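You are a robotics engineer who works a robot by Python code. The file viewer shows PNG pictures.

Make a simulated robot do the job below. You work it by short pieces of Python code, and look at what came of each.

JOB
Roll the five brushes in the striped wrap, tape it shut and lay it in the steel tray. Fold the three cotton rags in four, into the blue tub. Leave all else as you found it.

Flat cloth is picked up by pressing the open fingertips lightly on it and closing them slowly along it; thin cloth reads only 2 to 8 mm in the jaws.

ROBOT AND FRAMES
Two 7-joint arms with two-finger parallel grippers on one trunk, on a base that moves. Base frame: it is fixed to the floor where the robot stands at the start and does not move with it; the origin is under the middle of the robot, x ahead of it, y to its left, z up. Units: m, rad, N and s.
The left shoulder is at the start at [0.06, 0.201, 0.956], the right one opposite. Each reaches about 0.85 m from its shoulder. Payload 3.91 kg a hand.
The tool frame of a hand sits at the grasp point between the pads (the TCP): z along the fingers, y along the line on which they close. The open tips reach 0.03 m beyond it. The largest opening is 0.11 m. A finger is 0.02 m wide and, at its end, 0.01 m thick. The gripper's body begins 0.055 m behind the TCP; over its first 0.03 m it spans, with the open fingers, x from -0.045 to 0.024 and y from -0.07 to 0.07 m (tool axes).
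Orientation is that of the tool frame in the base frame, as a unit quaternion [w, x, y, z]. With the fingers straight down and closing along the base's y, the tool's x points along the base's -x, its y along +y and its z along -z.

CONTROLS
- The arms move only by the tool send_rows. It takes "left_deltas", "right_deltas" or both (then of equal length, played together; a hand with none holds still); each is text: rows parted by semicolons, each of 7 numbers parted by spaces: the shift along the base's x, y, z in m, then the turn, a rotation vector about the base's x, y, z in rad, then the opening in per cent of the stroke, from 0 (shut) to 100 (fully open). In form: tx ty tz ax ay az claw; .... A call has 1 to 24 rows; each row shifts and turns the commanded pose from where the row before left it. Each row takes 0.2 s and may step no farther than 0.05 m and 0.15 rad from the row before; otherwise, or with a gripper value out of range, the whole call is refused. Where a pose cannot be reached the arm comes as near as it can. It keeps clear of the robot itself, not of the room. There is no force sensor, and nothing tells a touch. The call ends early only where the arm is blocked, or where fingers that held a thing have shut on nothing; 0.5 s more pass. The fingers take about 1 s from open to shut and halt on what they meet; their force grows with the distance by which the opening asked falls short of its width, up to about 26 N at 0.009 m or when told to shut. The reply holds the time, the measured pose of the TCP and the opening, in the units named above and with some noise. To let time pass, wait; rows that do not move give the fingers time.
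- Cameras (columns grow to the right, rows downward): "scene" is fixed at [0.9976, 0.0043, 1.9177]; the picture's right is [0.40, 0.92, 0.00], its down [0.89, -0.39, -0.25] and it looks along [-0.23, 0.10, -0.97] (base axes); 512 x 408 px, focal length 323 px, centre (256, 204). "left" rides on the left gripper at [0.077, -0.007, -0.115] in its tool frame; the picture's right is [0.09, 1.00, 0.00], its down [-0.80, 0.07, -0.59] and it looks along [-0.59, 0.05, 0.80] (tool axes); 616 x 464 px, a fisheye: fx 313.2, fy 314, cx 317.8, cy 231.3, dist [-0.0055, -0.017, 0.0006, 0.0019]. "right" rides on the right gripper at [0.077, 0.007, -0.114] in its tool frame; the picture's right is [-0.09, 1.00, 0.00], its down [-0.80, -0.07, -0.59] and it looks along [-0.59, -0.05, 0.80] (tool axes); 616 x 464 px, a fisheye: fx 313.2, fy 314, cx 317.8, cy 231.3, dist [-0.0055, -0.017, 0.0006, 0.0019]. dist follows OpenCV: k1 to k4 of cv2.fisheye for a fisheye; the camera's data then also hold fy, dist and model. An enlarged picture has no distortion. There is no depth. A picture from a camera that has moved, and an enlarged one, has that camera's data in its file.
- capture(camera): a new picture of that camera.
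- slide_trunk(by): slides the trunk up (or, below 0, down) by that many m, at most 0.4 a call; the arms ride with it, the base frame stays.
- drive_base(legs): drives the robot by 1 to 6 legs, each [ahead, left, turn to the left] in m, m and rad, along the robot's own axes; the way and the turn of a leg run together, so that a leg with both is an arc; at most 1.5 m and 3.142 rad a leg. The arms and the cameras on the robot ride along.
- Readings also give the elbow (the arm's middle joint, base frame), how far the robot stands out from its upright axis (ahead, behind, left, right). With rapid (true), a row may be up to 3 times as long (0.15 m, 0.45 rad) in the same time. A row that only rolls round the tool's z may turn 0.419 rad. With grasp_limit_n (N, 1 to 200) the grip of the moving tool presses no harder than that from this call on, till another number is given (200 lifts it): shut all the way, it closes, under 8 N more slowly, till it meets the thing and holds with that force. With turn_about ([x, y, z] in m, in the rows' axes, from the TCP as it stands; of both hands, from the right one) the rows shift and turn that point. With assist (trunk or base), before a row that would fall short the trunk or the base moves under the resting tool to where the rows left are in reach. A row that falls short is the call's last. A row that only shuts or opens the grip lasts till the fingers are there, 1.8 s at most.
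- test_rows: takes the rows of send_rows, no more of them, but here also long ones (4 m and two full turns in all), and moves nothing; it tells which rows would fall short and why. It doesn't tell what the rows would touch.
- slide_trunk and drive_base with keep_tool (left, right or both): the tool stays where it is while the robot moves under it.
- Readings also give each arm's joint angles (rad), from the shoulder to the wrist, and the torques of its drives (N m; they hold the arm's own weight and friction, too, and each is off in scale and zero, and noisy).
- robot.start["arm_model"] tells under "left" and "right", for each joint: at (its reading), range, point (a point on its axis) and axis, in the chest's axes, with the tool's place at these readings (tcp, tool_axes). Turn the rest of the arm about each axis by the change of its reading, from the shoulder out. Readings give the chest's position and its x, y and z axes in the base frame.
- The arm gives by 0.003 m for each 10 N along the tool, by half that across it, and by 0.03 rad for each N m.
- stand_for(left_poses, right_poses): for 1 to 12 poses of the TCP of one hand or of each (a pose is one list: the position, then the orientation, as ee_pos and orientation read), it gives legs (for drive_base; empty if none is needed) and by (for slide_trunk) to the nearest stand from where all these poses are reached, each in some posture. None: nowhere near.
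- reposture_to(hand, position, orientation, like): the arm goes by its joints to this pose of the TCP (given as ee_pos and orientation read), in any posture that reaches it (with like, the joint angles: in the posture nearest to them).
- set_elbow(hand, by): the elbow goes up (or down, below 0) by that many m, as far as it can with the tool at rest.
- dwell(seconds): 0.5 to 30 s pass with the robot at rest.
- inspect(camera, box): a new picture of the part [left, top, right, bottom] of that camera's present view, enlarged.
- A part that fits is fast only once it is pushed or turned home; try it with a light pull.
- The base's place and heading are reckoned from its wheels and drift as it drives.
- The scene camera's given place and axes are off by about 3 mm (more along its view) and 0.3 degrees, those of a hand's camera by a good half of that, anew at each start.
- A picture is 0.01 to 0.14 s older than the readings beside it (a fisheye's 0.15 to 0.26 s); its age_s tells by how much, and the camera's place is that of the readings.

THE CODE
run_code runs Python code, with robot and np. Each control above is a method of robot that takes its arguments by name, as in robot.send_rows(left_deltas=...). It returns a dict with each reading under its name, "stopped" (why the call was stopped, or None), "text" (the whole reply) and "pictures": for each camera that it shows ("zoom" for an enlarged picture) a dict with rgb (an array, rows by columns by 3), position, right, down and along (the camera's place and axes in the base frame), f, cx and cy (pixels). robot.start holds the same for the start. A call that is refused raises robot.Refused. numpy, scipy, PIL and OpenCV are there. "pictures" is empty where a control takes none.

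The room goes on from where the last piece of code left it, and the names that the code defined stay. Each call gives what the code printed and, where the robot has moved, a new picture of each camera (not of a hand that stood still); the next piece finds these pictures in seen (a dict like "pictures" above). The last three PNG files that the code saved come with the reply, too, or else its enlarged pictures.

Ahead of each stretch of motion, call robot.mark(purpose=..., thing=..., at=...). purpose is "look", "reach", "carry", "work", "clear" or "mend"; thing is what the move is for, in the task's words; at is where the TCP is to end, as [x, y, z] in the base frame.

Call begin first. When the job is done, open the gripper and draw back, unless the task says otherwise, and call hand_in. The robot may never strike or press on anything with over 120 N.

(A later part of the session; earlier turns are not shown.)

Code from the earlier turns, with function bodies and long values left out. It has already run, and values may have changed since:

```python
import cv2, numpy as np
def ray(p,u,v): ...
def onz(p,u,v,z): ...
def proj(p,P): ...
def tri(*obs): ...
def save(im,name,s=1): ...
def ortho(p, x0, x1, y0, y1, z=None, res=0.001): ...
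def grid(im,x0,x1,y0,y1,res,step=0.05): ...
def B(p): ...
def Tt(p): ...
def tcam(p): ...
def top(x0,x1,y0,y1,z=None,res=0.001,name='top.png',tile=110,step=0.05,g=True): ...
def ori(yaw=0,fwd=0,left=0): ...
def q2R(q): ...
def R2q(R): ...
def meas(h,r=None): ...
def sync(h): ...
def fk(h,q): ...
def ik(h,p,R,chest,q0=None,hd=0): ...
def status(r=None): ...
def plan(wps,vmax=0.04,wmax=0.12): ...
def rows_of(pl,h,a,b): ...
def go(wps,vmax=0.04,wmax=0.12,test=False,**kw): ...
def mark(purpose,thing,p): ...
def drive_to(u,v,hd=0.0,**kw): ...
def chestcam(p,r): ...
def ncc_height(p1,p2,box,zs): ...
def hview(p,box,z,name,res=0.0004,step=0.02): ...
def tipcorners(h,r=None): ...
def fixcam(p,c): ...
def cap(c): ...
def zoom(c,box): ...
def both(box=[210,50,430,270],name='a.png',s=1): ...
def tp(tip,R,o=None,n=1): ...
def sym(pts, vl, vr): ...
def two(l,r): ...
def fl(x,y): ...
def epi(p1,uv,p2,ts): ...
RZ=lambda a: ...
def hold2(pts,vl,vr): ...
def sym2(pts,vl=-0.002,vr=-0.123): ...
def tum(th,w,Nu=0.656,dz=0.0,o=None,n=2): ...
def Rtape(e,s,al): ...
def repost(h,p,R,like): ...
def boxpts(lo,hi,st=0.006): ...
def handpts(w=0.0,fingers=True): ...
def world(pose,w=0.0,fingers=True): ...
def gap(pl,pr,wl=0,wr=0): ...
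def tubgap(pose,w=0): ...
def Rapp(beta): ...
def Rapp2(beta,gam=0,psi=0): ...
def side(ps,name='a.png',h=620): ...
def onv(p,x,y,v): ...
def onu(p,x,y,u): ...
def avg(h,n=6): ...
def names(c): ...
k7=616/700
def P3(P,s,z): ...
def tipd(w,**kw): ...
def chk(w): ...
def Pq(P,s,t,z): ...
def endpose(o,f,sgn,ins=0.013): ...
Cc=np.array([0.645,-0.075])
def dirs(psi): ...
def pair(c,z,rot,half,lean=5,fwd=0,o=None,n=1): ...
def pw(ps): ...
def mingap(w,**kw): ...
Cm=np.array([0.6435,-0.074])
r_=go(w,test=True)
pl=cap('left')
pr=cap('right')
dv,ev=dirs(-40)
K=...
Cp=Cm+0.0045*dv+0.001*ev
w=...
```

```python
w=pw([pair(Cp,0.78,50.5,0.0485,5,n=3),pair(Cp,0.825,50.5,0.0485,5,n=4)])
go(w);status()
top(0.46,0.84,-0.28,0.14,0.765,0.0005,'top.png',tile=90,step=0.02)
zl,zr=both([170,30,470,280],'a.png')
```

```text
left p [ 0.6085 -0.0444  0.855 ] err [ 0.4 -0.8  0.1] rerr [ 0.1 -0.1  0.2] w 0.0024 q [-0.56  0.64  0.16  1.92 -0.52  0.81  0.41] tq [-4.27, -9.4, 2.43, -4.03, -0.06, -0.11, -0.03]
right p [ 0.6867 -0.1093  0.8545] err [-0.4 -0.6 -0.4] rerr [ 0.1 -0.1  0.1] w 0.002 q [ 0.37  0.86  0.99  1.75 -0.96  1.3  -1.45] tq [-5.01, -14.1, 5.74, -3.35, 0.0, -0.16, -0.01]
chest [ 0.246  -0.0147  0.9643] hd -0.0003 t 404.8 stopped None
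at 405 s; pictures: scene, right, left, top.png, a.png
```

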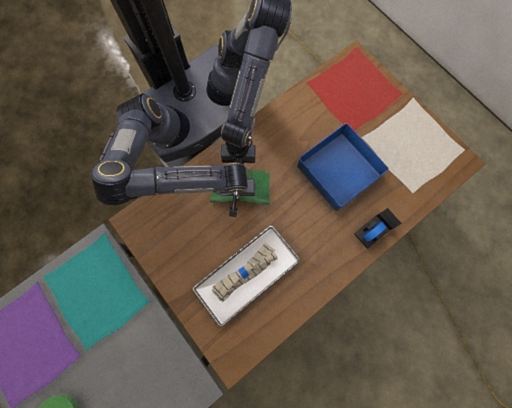

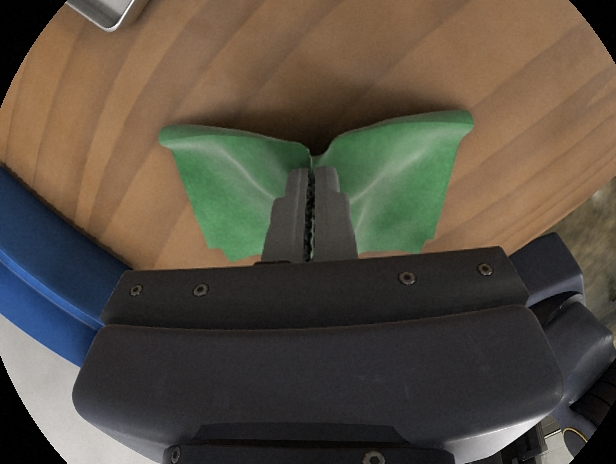

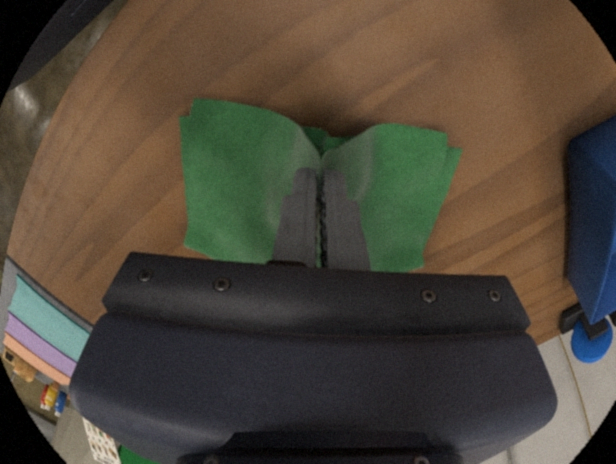

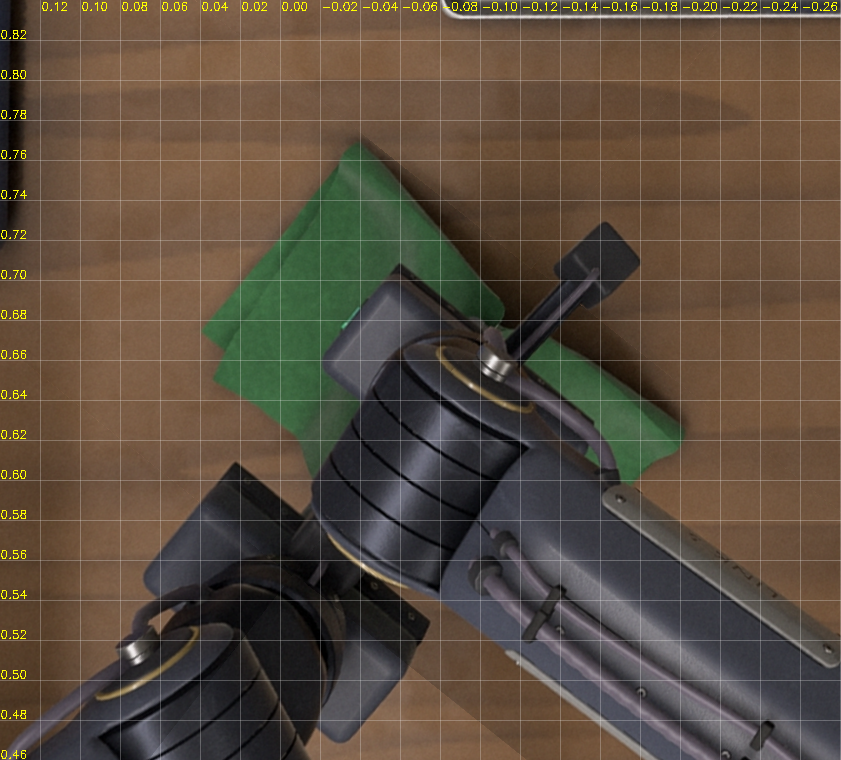

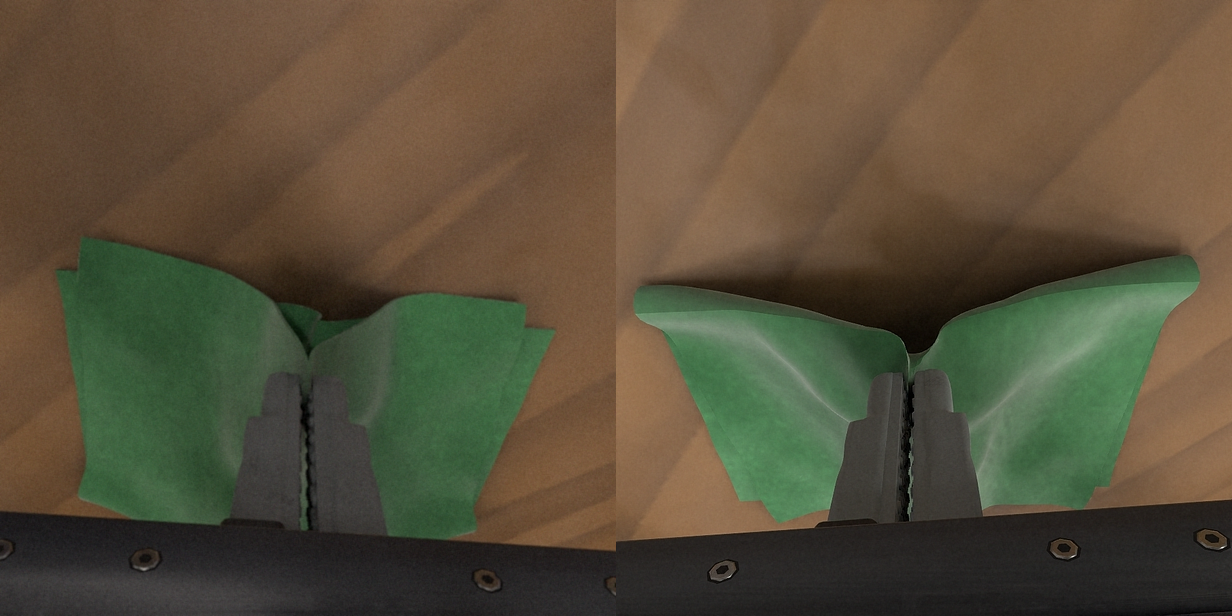

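```python
w=pw([pair(Cp,0.785,50.5,0.0485,5,n=5),pair(Cp,0.768,50.5,0.0485,5,n=3)])
mark('mend','green rag: lay it flat again',w['left'][-1][0])
go(w);status()
top(0.46,0.84,-0.28,0.14,0.765,0.0005,'top.png',tile=90,step=0.02)
zl,zr=both([130,50,500,280],'a.png')
```

```text
left p [ 0.6084 -0.0439  0.7983] err [ 0.2 -0.3  0.4] rerr [ 0.1 -0.1  0. ] w 0.0024 q [-0.57  0.76  0.09  1.95 -0.6   0.64  0.47] tq [-4.18, -9.86, 1.82, -3.0, 0.02, -0.14, -0.06]
right p [ 0.6864 -0.1079  0.8015] err [-0.6  0.7  3.6] rerr [ 0.4 -0.2  0.2] w 0.002 q [ 0.36  0.94  0.9   1.78 -1.05  1.18 -1.42] tq [-3.21, -12.14, 3.05, -2.58, -0.47, 0.06, -0.07]
chest [ 0.2455 -0.0146  0.9645] hd -0.0003 t 406.8 stopped None
at 407 s; pictures: scene, right, left, top.png, a.png
```

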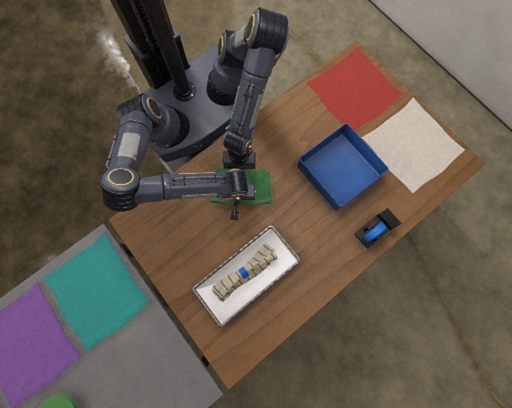

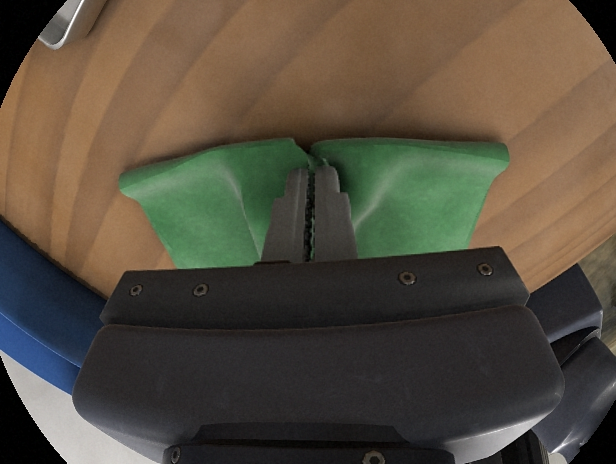

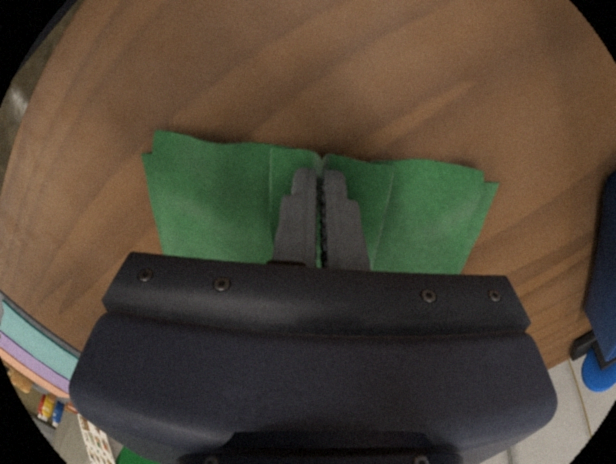

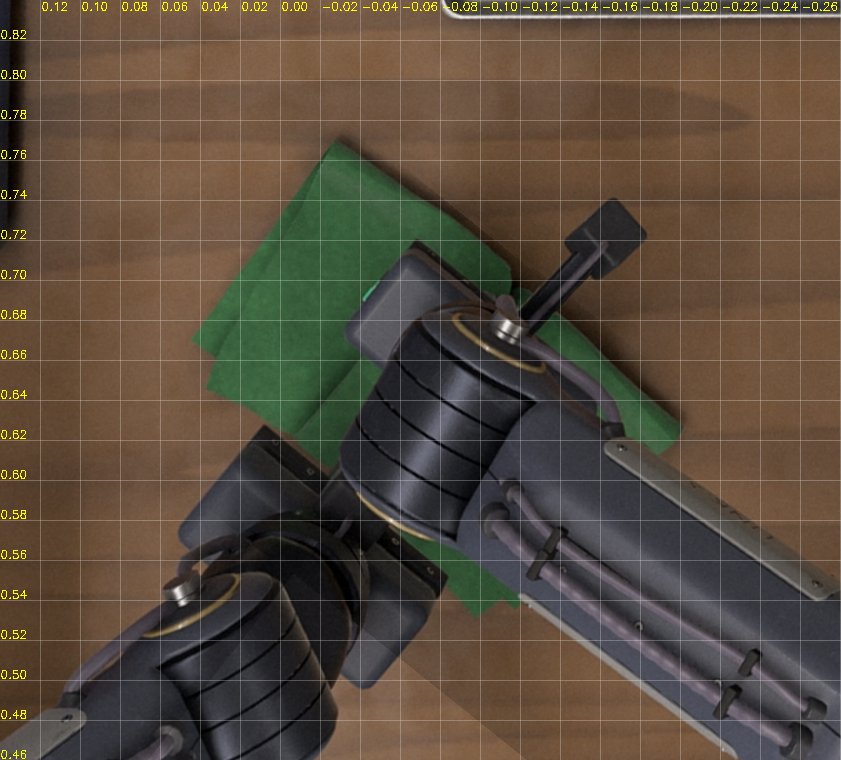

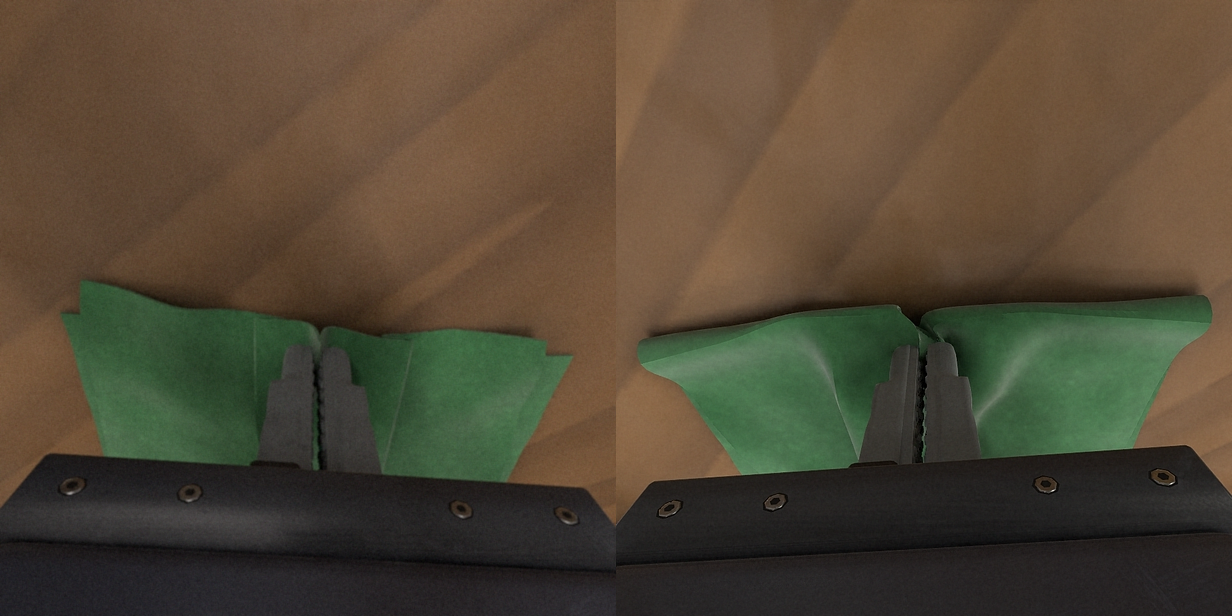

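```python
Lo,Lf,Ro,Rf=[np.array(x_) for x_ in [(0.648,0.037),(0.771,-0.029),(0.534,-0.097),(0.628,-0.201)]]
cL,aL=endpose(Lo,Lf,1,0.015);cR,aR=endpose(Ro,Rf,-1,0.015);print(cL,aL,cR,aR)
ps=[pair(Cp,0.773,50.5,0.0485,5,o=0.035,n=3),pair(Cp,0.815,48,0.052,5,o=0.045,n=2),pair(Cm,0.822,5,0.092,3,o=0.065)]
ps.append(((np.r_[cL,0.835],ori(-90+aL),0.085),(np.r_[cR,0.835],ori(90+aR),0.085)))
w=pw(ps);print(mingap(w))
r_=go(w,test=True);assert 'every row' in r_['text']
mark('mend','green rag: its two ends',w['left'][-1][0])
try: go(w)
except RuntimeError: sync('left');sync('right')
status()
top(0.46,0.84,-0.28,0.14,0.765,0.0005,'top.png',tile=90,step=0.02)
zl,zr=both([130,50,500,280],'a.png')
```

```text
[ 0.6998 -0.0078] -28.2173558547293 [ 0.5901 -0.1367] -47.891269596220575
0.0078
20 rows: every row is in reach
left p [ 0.7    -0.0079  0.8349] err [ 0.2 -0.1 -0.1] rerr [-0.1 -0.3 -0.2] w 0.0853 q [-0.2   0.83  0.42  1.64 -0.72  1.04 -1.07] tq [-6.07, -12.44, 4.24, -3.55, -0.03, -0.09, 0.05]
right p [ 0.5906 -0.1376  0.8349] err [ 0.5 -0.8 -0.1] rerr [-0.2 -0.2  0.2] w 0.0853 q [ 0.24  0.52  0.69  2.17 -0.85  0.93  0.32] tq [-3.3, -10.12, 3.8, -3.81, 0.03, -0.03, -0.11]
chest [ 0.2461 -0.0145  0.9649] hd -0.0003 t 412.3 stopped None
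at 412 s; pictures: scene, right, left, top.png, a.png
```

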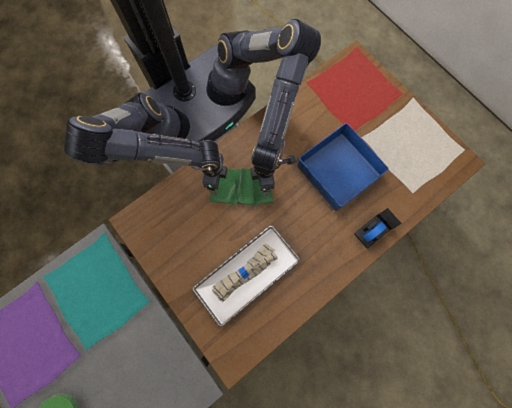

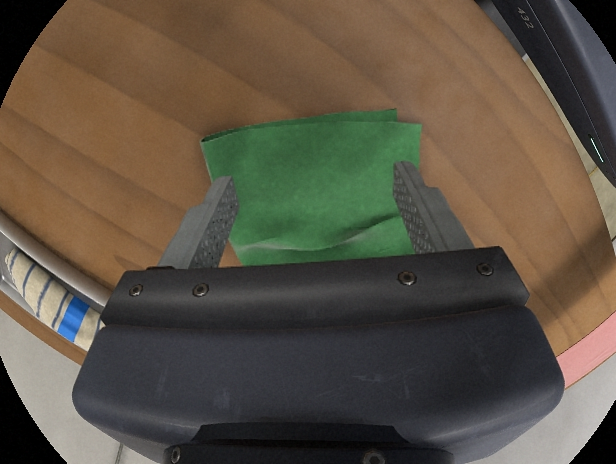

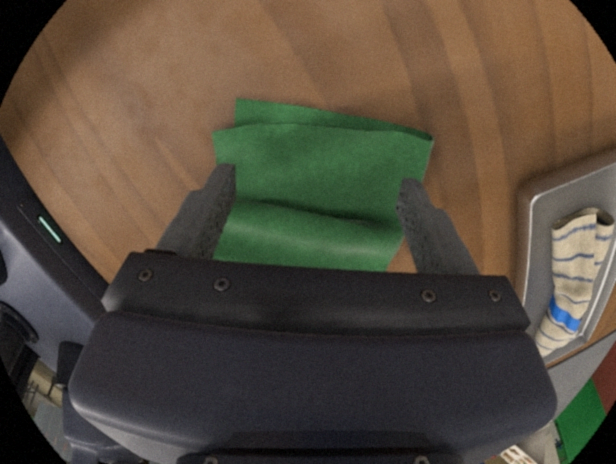

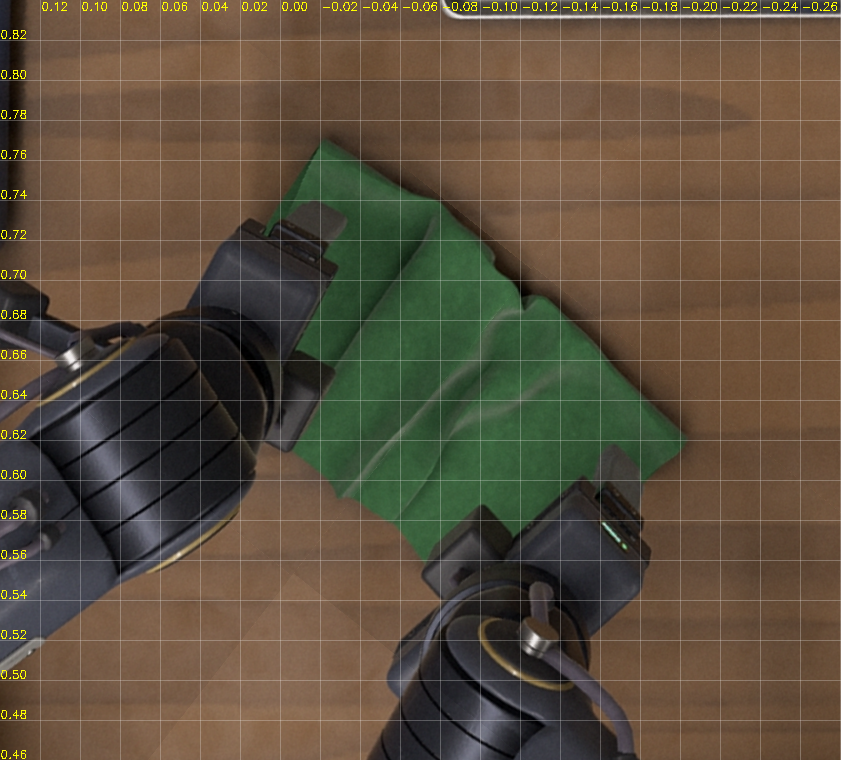

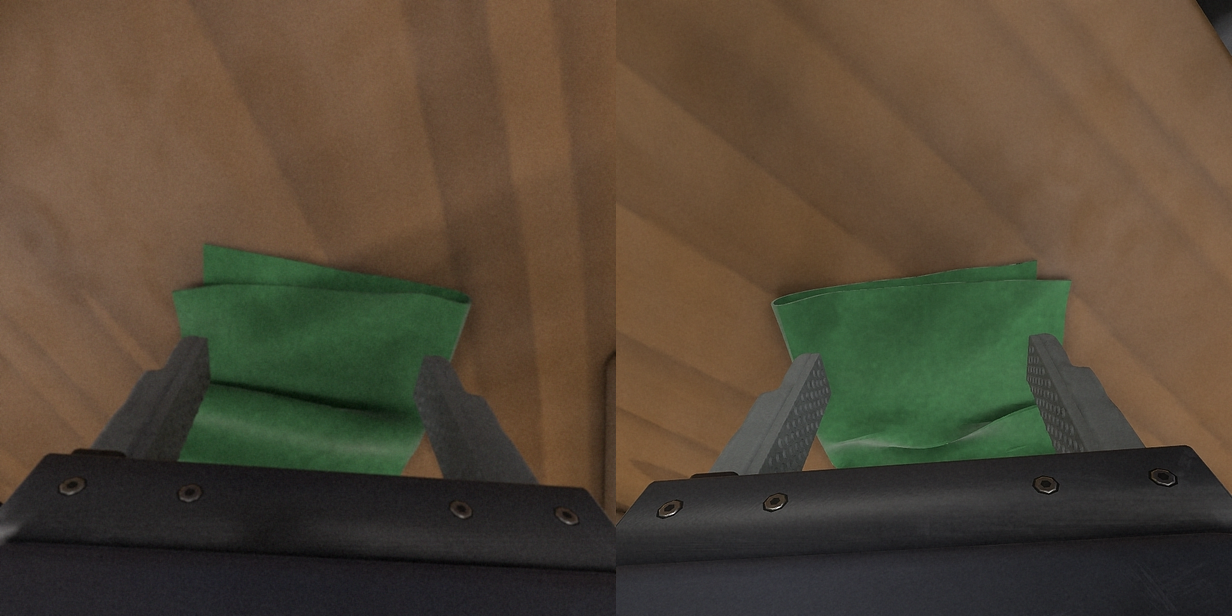

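```python
dv,ev=dirs(-40)
tL=onz(zl,173,291,0.764)[:2];tL2=onz(zl,181,337,0.764)[:2];tL3=onz(zl,270,285,0.766)[:2];bL=onz(zl,204,243,0.763)[:2]
tR=onz(zr,1071-616,281,0.764)[:2];tR2=onz(zr,1063-616,343,0.764)[:2];tR3=onz(zr,970-616,281,0.766)[:2];bR=onz(zr,1036-616,261,0.763)[:2]
for n_,P_ in dict(tL=tL,tL2=tL2,tL3=tL3,bL=bL,tR=tR,tR2=tR2,tR3=tR3,bR=bR).items(): print(n_,P_.round(4),'d %.4f e %.4f'%((P_-Cm)@dv,(P_-Cm)@ev))
def ang(a): return np.degrees(np.arctan2(a[1],a[0]))
print(ang(tL3-tL),ang(tR3-tR))
```

```text
tL [0.6465 0.0359] d -0.0684 e 0.0862
tL2 [0.6365 0.015 ] d -0.0626 e 0.0637
tL3 [0.6903 0.0207] d -0.0250 e 0.1026
bL [0.6712 0.0479] d -0.0571 e 0.1112
tR [ 0.5314 -0.0982] d -0.0703 e -0.0906
tR2 [ 0.5546 -0.0773] d -0.0660 e -0.0597
tR3 [ 0.5595 -0.1361] d -0.0245 e -0.1016
bR [ 0.5351 -0.1173] d -0.0552 e -0.1028
-19.242867609382717 -53.44518800920428
at 412 s; pictures: none, as the robot has not moved
```

```python
aL,aR=-25,-50
dL,eL=dirs(aL);dR,eR=dirs(aR)
cL=tL+0.0225*dL-0.011*eL;cR=tR+0.0225*dR+0.0125*eR
w=two([(np.r_[cL,0.803],ori(-90+aL),0.034,3),(np.r_[cL,0.7908],None,None,2),(None,None,None,1),(np.r_[cL+0.013*dL,0.7910],None,0.0,4),(np.r_[cL+0.013*dL,0.835],None,None,4)],
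      [(np.r_[cR,0.803],ori(90+aR),0.034,3),(np.r_[cR,0.7908],None,None,2),(None,None,None,1),(np.r_[cR+0.013*dR,0.7910],None,0.0,4),(np.r_[cR+0.013*dR,0.835],None,None,4)])
print(mingap(w))
mark('mend','green rag: top corners',w['left'][1][0])
go(w,grasp_limit_n=20);status()
zl,zr=both([170,50,470,280],'a.png')
```

```text
0.0325
left p [0.6741 0.0109 0.8359] err [ 0.1 -0.   0.9] rerr [-0.  -0.3 -0.1] w 0.0034 q [-0.18  0.75  0.41  1.76 -0.71  0.99 -1.  ] tq [-5.44, -11.25, 4.28, -3.59, -0.01, -0.13, -0.04]
right p [ 0.564  -0.1181  0.8351] err [ 0.2 -0.8  0.1] rerr [-0.2  0.2  0.2] w 0.0027 q [ 0.17  0.51  0.7   2.23 -0.84  0.91  0.46] tq [-3.46, -10.38, 3.62, -3.33, 0.06, -0.08, 0.02]
chest [ 0.2459 -0.0145  0.9646] hd -0.0003 t 415.5 stopped None
at 416 s; pictures: scene, right, left, a.png
```

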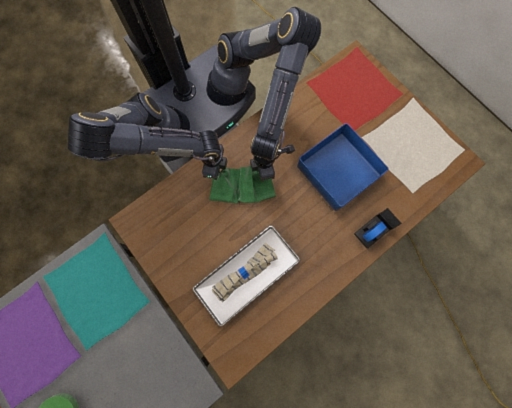

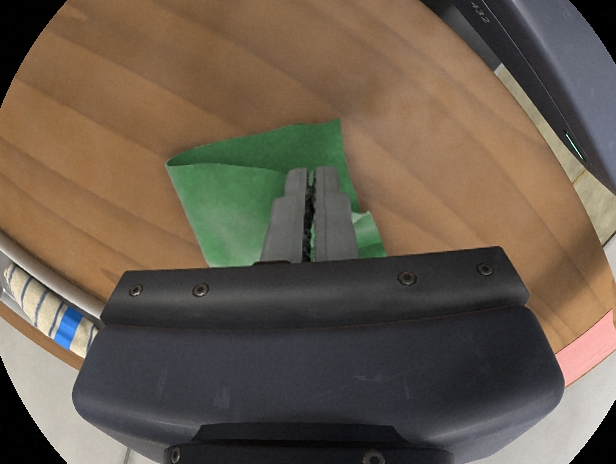

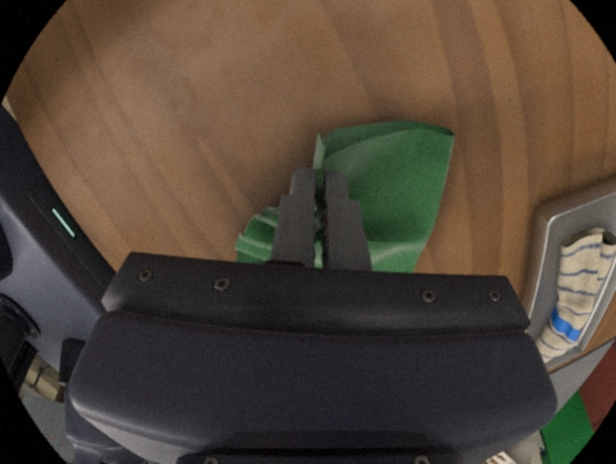

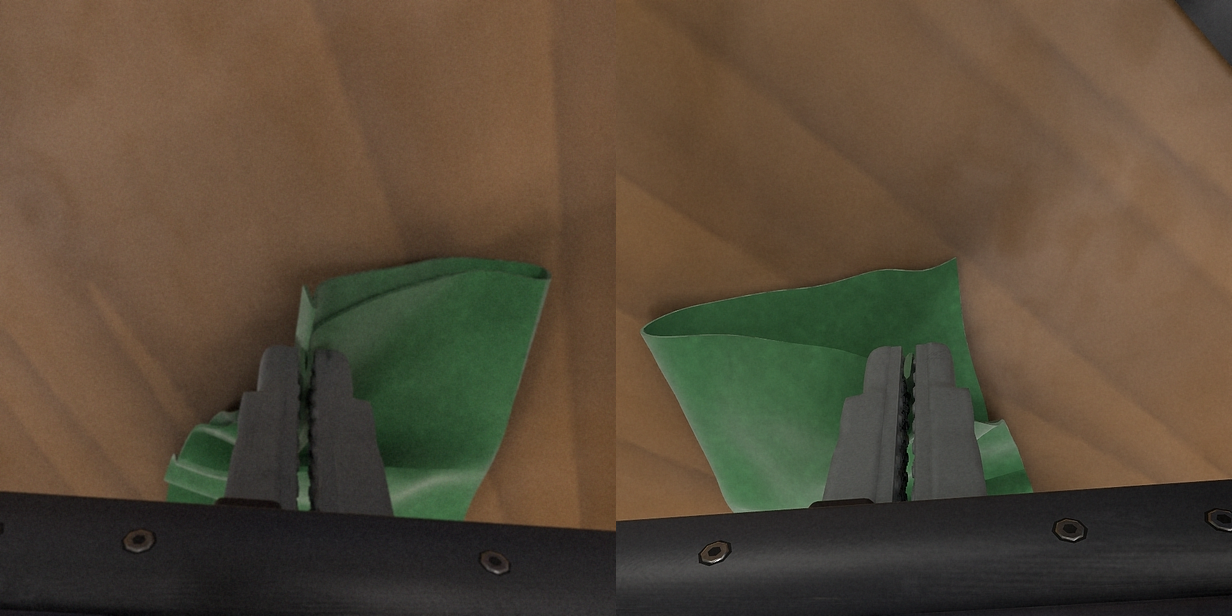

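```python
p0=cL+0.013*dL;RLa=ori(-90+aL)
w={'left':[(np.r_[p0-0.004*dL,0.802],RLa,None,3),(np.r_[p0-0.012*dL,0.803],RLa,0.02,2),(np.r_[p0-0.05*dL,0.803],RLa,0.022,3),(np.r_[p0-0.03*dL,0.845],RLa,0.034,2)]}
mark('mend','green rag: top corner only',w['left'][-1][0])
try: go(w)
except RuntimeError: sync('left')
status()
zl=zoom('left',[200,40,460,260]);zs=zoom('scene',[225,150,285,210]);side([zl,zs],h=700)
```

```text
left p [0.6468 0.0227 0.8455] err [-0.1 -0.9  0.5] rerr [ 0.  -0.1 -0.1] w 0.034 q [-0.16  0.67  0.44  1.87 -0.71  0.98 -0.97] tq [-5.37, -9.88, 3.57, -3.24, -0.11, -0.16, 0.04]
right p [ 0.5637 -0.1181  0.8349] err [-0.  -0.8 -0.1] rerr [-0.2  0.2  0.2] w 0.0027 q [ 0.16  0.51  0.7   2.23 -0.84  0.91  0.46] tq [-3.19, -10.35, 3.36, -3.7, 0.04, -0.05, -0.05]
chest [ 0.2459 -0.0144  0.9655] hd -0.0003 t 418.2 stopped None
at 418 s; pictures: scene, left, a.png
```

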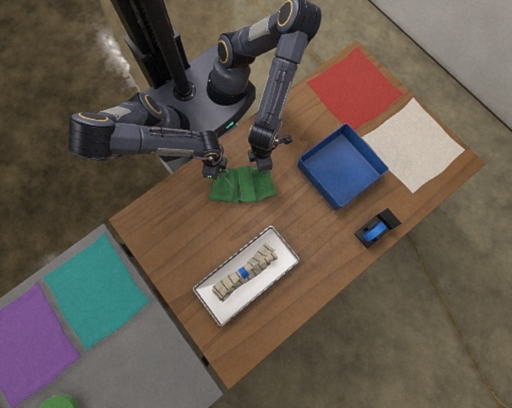

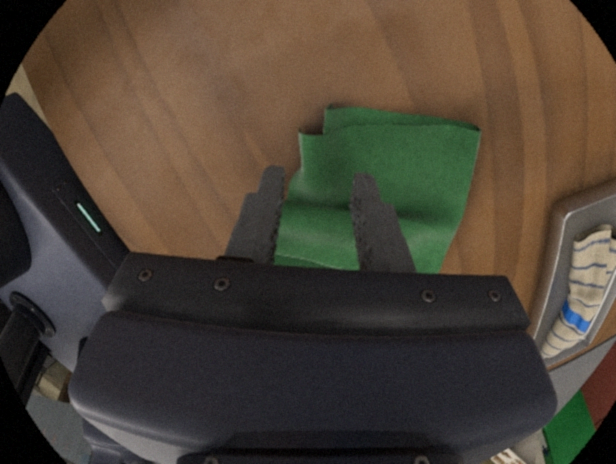

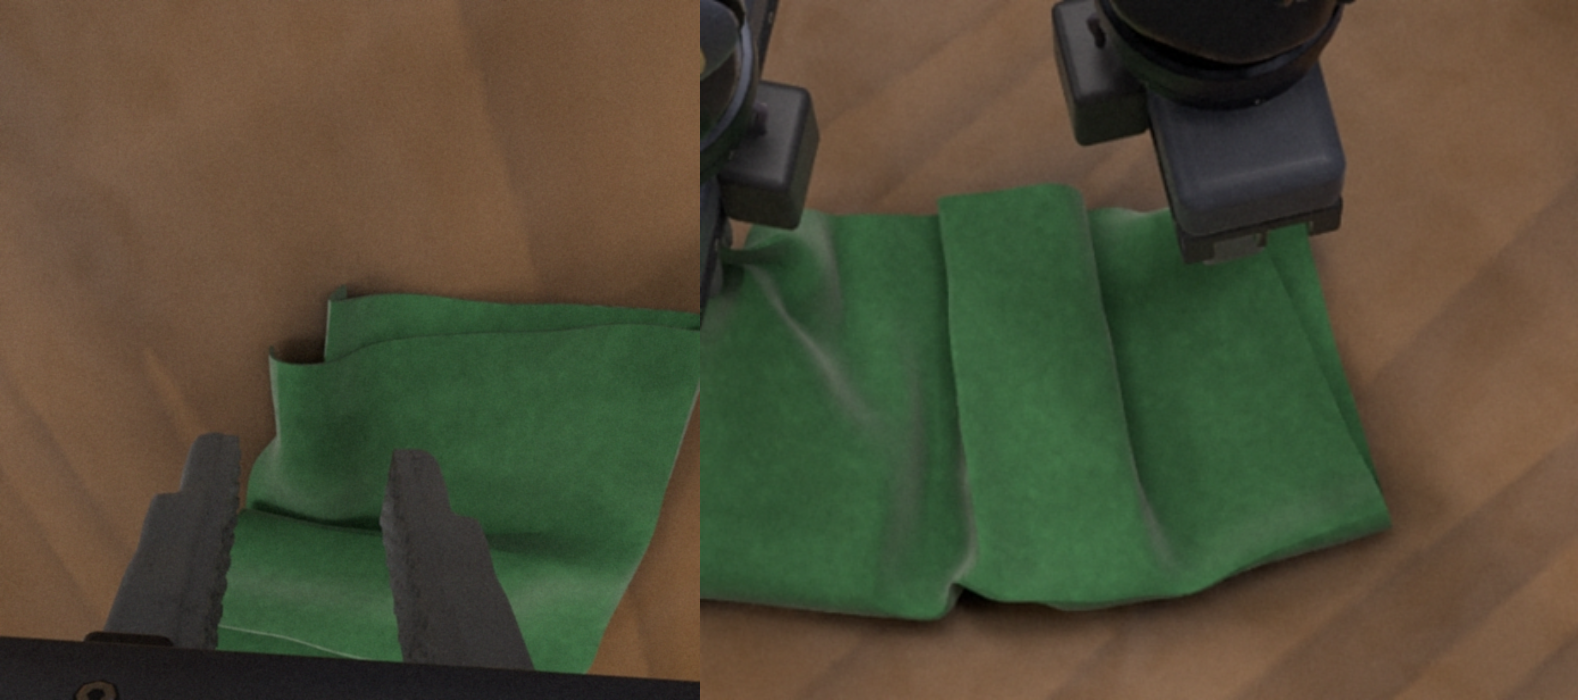

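```python
def de(P_): return 'd %.4f e %.4f z %.3f'%((P_[:2]-p0)@dL,(P_[:2]-p0)@eL,P_[2])
for nm,uv,zs_ in [('top tail',(270,347),(0.762,0.767)),('top apex',(280,363),(0.77,0.776)),('top over bottom',(325,361),(0.77,0.775)),('top edge 2',(400,338),(0.766,0.77)),('top edge 3',(500,332),(0.765,)),('bot tail',(346,287),(0.762,)),('bot apex',(329,300),(0.768,0.772)),('bot edge',(325,355),(0.768,0.772)),('top long edge',(275,440),(0.768,0.774)),('tle2',(250,475),(0.763,))]:
    print(nm,[de(onz(zl,uv[0]*k7,uv[1]*k7,z)) for z in zs_])
```

```text
top tail ['d -0.0430 e 0.0129 z 0.762', 'd -0.0428 e 0.0145 z 0.767']
top apex ['d -0.0397 e 0.0112 z 0.770', 'd -0.0396 e 0.0132 z 0.776']
top over bottom ['d -0.0270 e 0.0128 z 0.770', 'd -0.0272 e 0.0145 z 0.775']
top edge 2 ['d -0.0062 e 0.0198 z 0.766', 'd -0.0068 e 0.0210 z 0.770']
top edge 3 ['d 0.0220 e 0.0236 z 0.765']
bot tail ['d -0.0228 e 0.0312 z 0.762']
bot apex ['d -0.0274 e 0.0289 z 0.768', 'd -0.0276 e 0.0299 z 0.772']
bot edge ['d -0.0270 e 0.0139 z 0.768', 'd -0.0272 e 0.0152 z 0.772']
top long edge ['d -0.0399 e -0.0135 z 0.768', 'd -0.0397 e -0.0107 z 0.774']
tle2 ['d -0.0474 e -0.0289 z 0.763']
at 418 s; pictures: none, as the robot has not moved
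```

```python
c1=p0-0.043*dL+0.000*eL;c2=p0-0.0305*dL
w={'left':[(np.r_[c1,0.815],RLa,0.028,2),(np.r_[c1,0.7945],RLa,0.028,3),(np.r_[c2,0.7945],RLa,0.0,4),(None,None,None,1),(np.r_[c2+0.008*dL,0.83],RLa,None,4)]}
mark('mend','green rag: top corner only',w['left'][2][0])
try: go(w)
except RuntimeError: sync('left')
status()
zl=zoom('left',[200,40,460,260]);save(zl['rgb'],'a.png',1.2)
```

```text
left p [0.6534 0.0199 0.8305] err [-0.3 -0.6  0.5] rerr [-0.2  0.1 -0. ] w 0.0024 q [-0.16  0.72  0.42  1.85 -0.73  0.95 -0.96] tq [-5.27, -10.67, 4.17, -3.73, -0.01, -0.07, -0.08]
right p [ 0.5637 -0.1181  0.8349] err [-0.  -0.8 -0.1] rerr [-0.2  0.2  0.2] w 0.0027 q [ 0.16  0.51  0.7   2.23 -0.84  0.91  0.46] tq [-3.22, -9.92, 3.44, -3.59, 0.03, -0.07, -0.03]
chest [ 0.2458 -0.0145  0.9655] hd -0.0003 t 421.3 stopped None
at 421 s; pictures: scene, left, a.png
```

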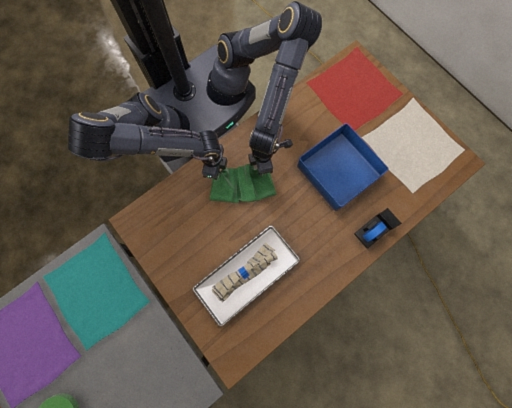

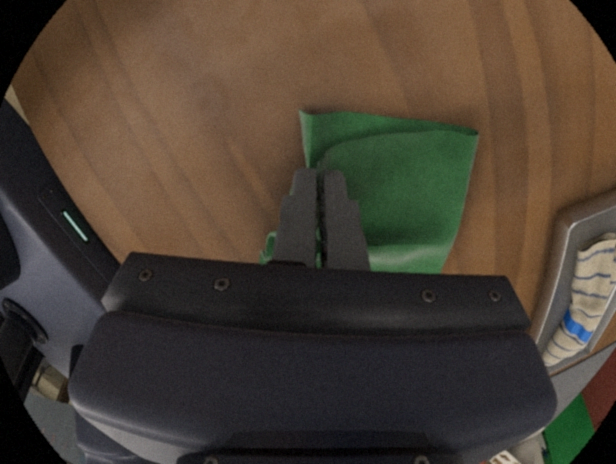

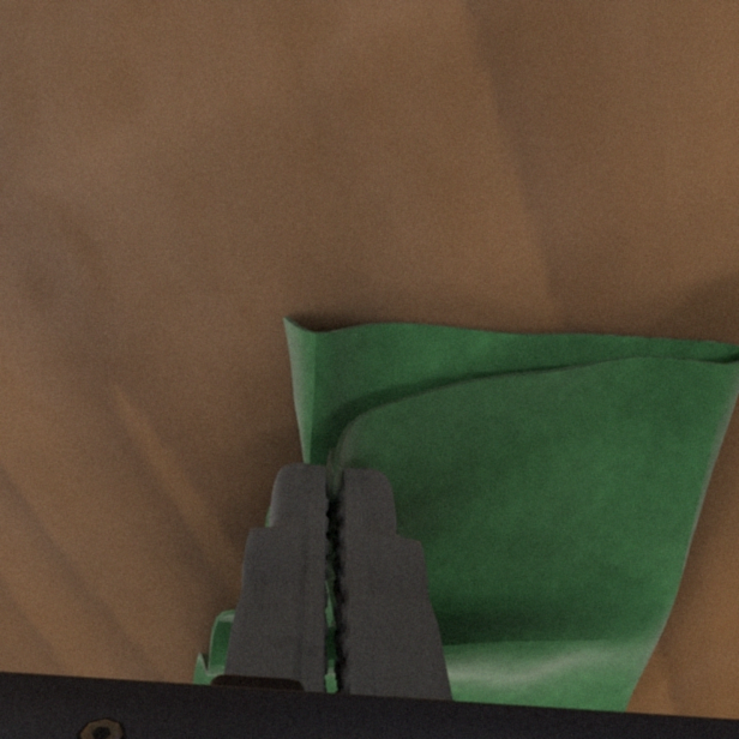

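```python
dv,ev=dirs(-30);Cg=np.array([0.68,-0.075])
ps=[pair(np.array([0.625,-0.058]),0.85,-33,0.108,4,n=3),pair(np.array([0.645,-0.06]),0.94,-31,0.121,6,n=3),pair(Cg-0.06*dv,1.035,-30,0.122,6,n=4)]
w=pw(ps);print(tipd(w))
r_=go(w,test=True);assert 'every row' in r_['text']
mark('mend','green rag: let it hang out',w['left'][-1][0])
go(w);status()
zs=zoom('scene',[185,115,300,215]);save(zs['rgb'],'a.png',2)
```

```text
[0.165 0.174 0.197 0.216 0.228 0.237 0.242 0.244 0.245 0.244 0.244]
10 rows: every row is in reach
left p [0.6909 0.0633 1.065 ] err [ 0.3 -0.1  0.2] rerr [-0.   0.  -0.3] w 0.0024 q [-0.08  0.47  0.6   1.34 -0.43  1.61 -1.41] tq [-4.66, -9.79, 3.97, -5.27, 0.05, -0.14, -0.03]
right p [ 0.5654 -0.1545  1.0651] err [-0.1 -1.2  0.3] rerr [-0.2 -0.1 -0. ] w 0.0027 q [ 0.57 -0.1   1.02  1.84 -0.18  1.42 -0.58] tq [-1.27, -4.85, 1.84, -6.81, 0.12, -0.18, -0.07]
chest [ 0.2454 -0.0143  0.9651] hd -0.0003 t 423.8 stopped None
at 424 s; pictures: scene, right, left, a.png
```

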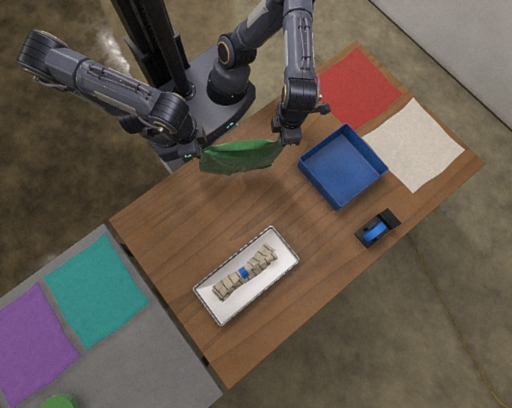

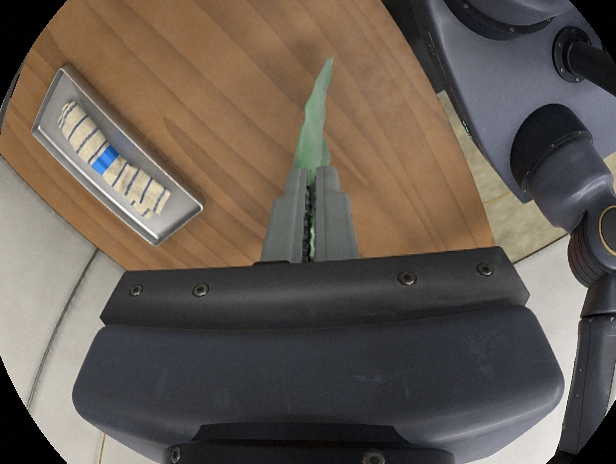

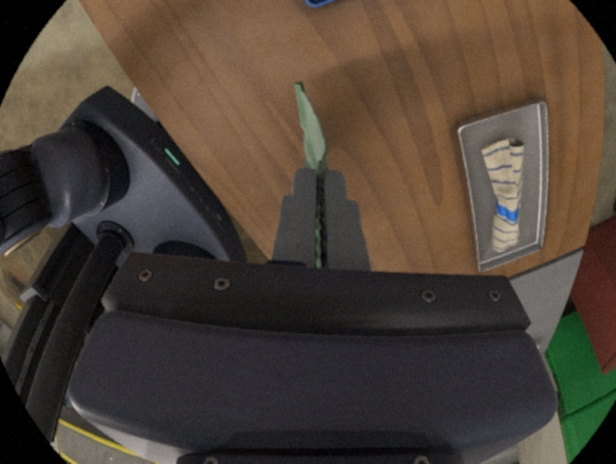

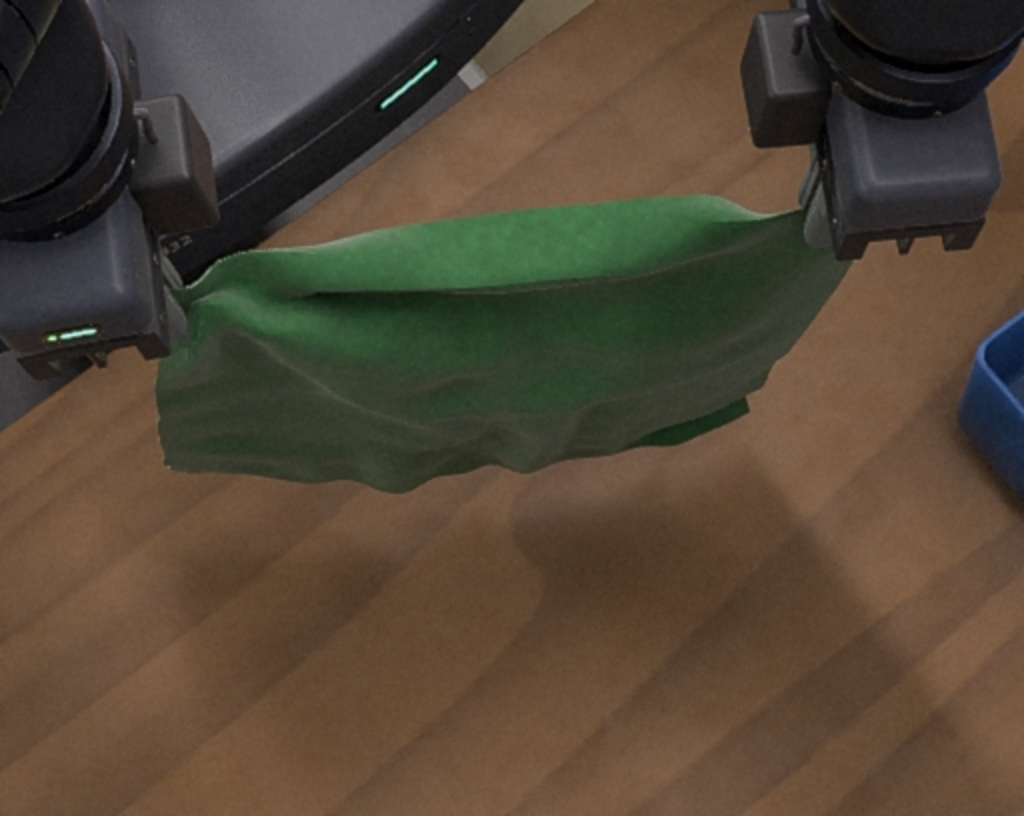

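```python
ps=[pair(Cg+s_*dv,z,-30,0.122,5,fwd=f_,n=n_) for s_,z,f_,n_ in [(-0.12,1.008,-5,3),(-0.05,0.968,-14,3),(0.04,0.915,-20,4),(0.112,0.862,-20,4)]]
w=pw(ps)
r_=go(w,test=True);assert 'every row' in r_['text']
mark('mend','green rag: lay its lower half down',w['left'][-1][0])
go(w);status()
top(0.48,0.88,-0.28,0.14,0.763,0.0005,'top.png',tile=90,step=0.02)
pl=cap('left');pr=cap('right')
```

```text
14 rows: left hand would fall short: row 13, 14 (row 13: joint 6 at its end (1 is at the shoulder); short by 0.022 m and 0.0 rad; no clear posture reaches the last pose from here; it does with the base 0.1 m ahead and 0.0 to the left; it does with the tool turned by [0.244, -0.454, -0.087] rad about the base axes; with assist the robot looks for a place from which the rows are in reach)
Traceback (most recent call last):
  File "code179", line 3, in <module>
    r_=go(w,test=True);assert 'every row' in r_['text']
                              ^^^^^^^^^^^^^^^^^^^^^^^^^
AssertionError
at 426 s; pictures: scene
```

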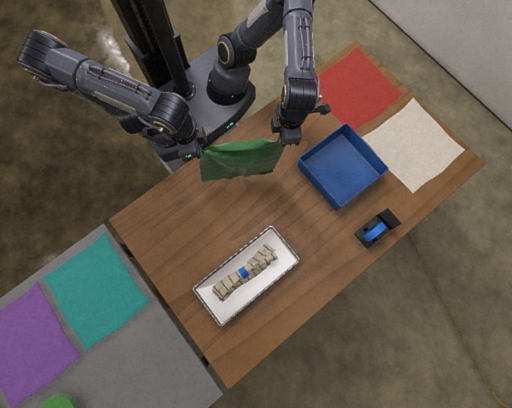

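```python
ps=[pair(Cg+s_*dv,z,-30,0.122,5,fwd=f_,n=n_) for s_,z,f_,n_ in [(-0.12,1.008,-3,3),(-0.05,0.968,-8,3),(0.04,0.915,-8,4),(0.112,0.862,-5,4)]]
w=pw(ps)
r_=go(w,test=True);assert 'every row' in r_['text']
mark('mend','green rag: lay its lower half down',w['left'][-1][0])
go(w);status()
top(0.48,0.88,-0.28,0.14,0.763,0.0005,'top.png',tile=90,step=0.02)
pl=cap('left');pr=cap('right')
```

```text
14 rows: every row is in reach
left p [ 0.8419 -0.0252  0.8917] err [ 0.4 -0.8 -0.1] rerr [-0.1 -0.1 -0.3] w 0.0024 q [-0.25  1.18  0.47  0.71 -0.65  1.6  -1.5 ] tq [-8.7, -15.59, 3.01, -4.64, 0.07, 0.08, -0.08]
right p [ 0.7168 -0.242   0.8913] err [-0.1 -1.8 -0.5] rerr [-0.3 -0.   0.4] w 0.0027 q [ 0.55  0.58  0.78  1.66 -0.67  1.22 -0.6 ] tq [-4.2, -13.84, 4.78, -4.62, 0.07, -0.15, -0.1]
chest [ 0.2465 -0.015   0.9646] hd -0.0003 t 429.9 stopped None
at 430 s; pictures: scene, right, left, top.png
```

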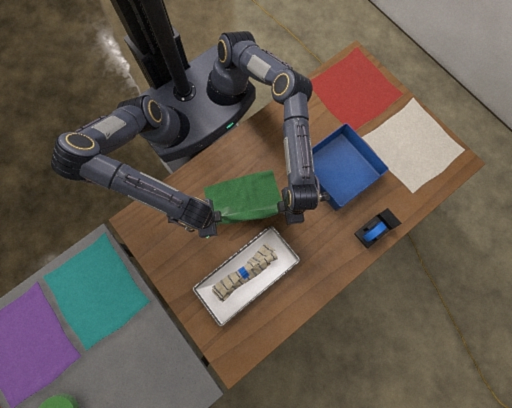

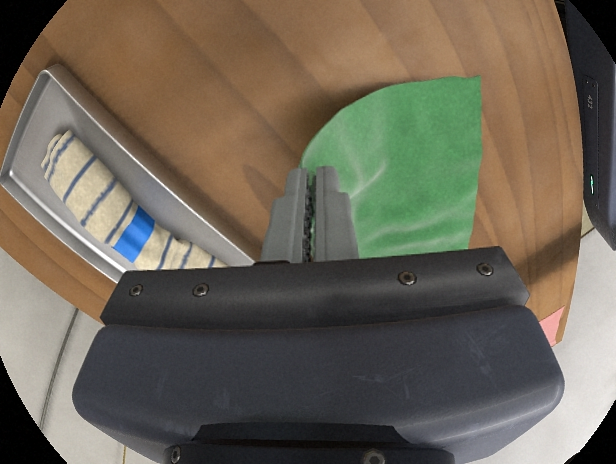

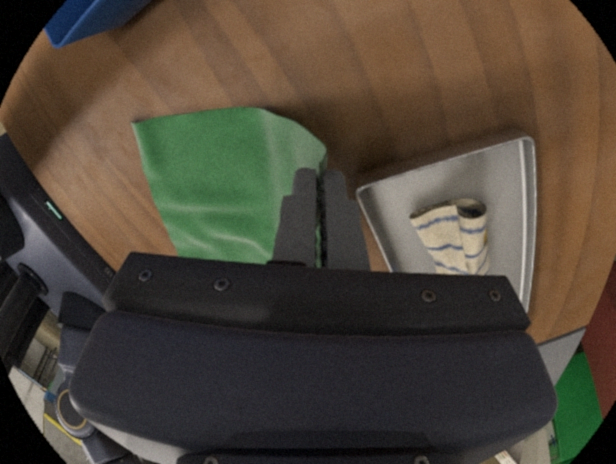

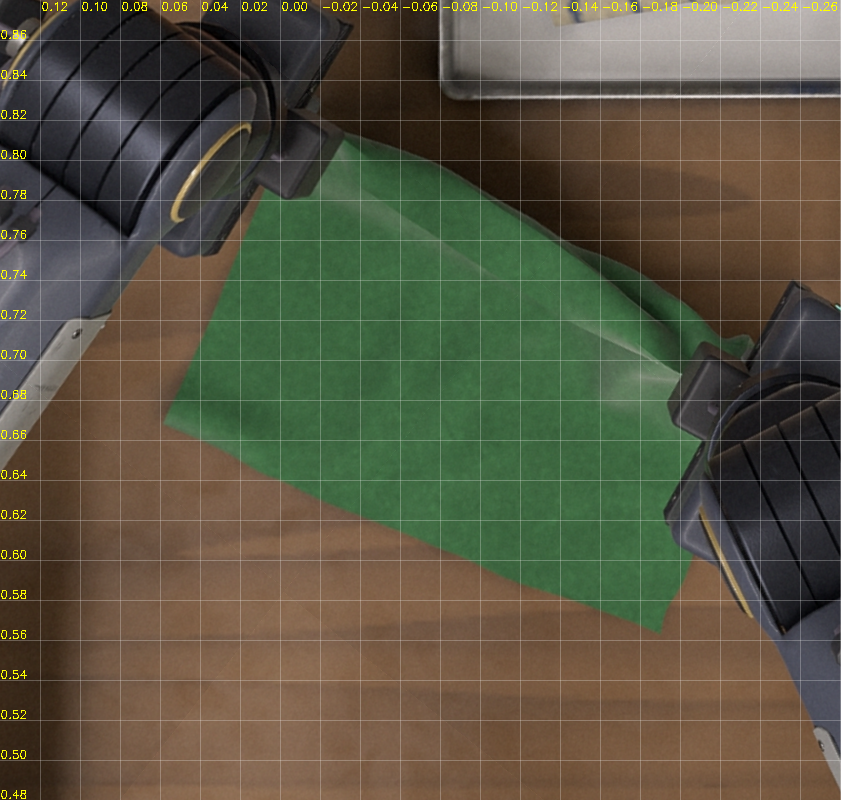

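```python
Lc=onz(pl,133,123,0.763)[:2];Rc=onz(pr,481,76,0.763)[:2];print(Lc,Rc)
psi=ang(Lc-Rc)-90;dv,ev=dirs(psi);print(psi,np.linalg.norm(Lc-Rc))
mid=(Lc+Rc)/2
PL=mid+0.122*ev+(0.010+0.030-0.002)*dv;PR=mid-0.122*ev+(0.010+0.039)*dv
def foldpts(PL,PR,psi,seq,lean=3):
    dv,ev=dirs(psi);Z=RZ(psi)
    return {'left':[tp(np.r_[PL+s_*dv,z],Z*ori(-90,f_,-lean),o_,n_) for s_,z,f_,o_,n_ in seq],'right':[tp(np.r_[PR+s_*dv,z],Z*ori(90,f_,lean),o_,n_) for s_,z,f_,o_,n_ in seq]}
w=foldpts(PL,PR,psi,[(0.095,0.852,2,None,3),(0.045,0.825,10,None,3),(0.012,0.795,18,None,3),(0.0,0.775,20,None,3)])
print(tipd(w))
r_=go(w,test=True);assert 'every row' in r_['text']
mark('work','green rag: first fold',w['left'][-1][0])
go(w);status()
top(0.48,0.88,-0.28,0.14,0.765,0.0005,'top.png',tile=90,step=0.02)
zl,zr=both([170,70,470,280],'a.png')
```

```text
[0.6719 0.0566] [ 0.5656 -0.1915]
-23.188248207473777 0.2698875194421755
[0.244 0.244 0.243 0.244 0.245 0.245 0.244 0.244 0.244 0.244 0.244 0.244 0.244]
12 rows: every row is in reach
left p [0.693  0.034  0.8033] err [ 0.  -1.2  0.1] rerr [-0.2 -0.2 -0.1] w 0.0024 q [-0.15  0.67  0.24  2.02 -1.09  0.44 -0.71] tq [-4.7, -10.73, 3.64, -3.12, -0.02, -0.28, -0.06]
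right p [ 0.6056 -0.197   0.8032] err [-0.1 -0.8  0. ] rerr [0.1 0.3 0.3] w 0.0027 q [ 0.33  0.47  0.59  2.4  -1.56  0.73  0.37] tq [-2.79, -9.85, 3.05, -2.8, -0.18, 0.03, -0.09]
chest [ 0.2458 -0.0146  0.9653] hd -0.0003 t 433.0 stopped None
at 433 s; pictures: scene, right, left, top.png, a.png
```

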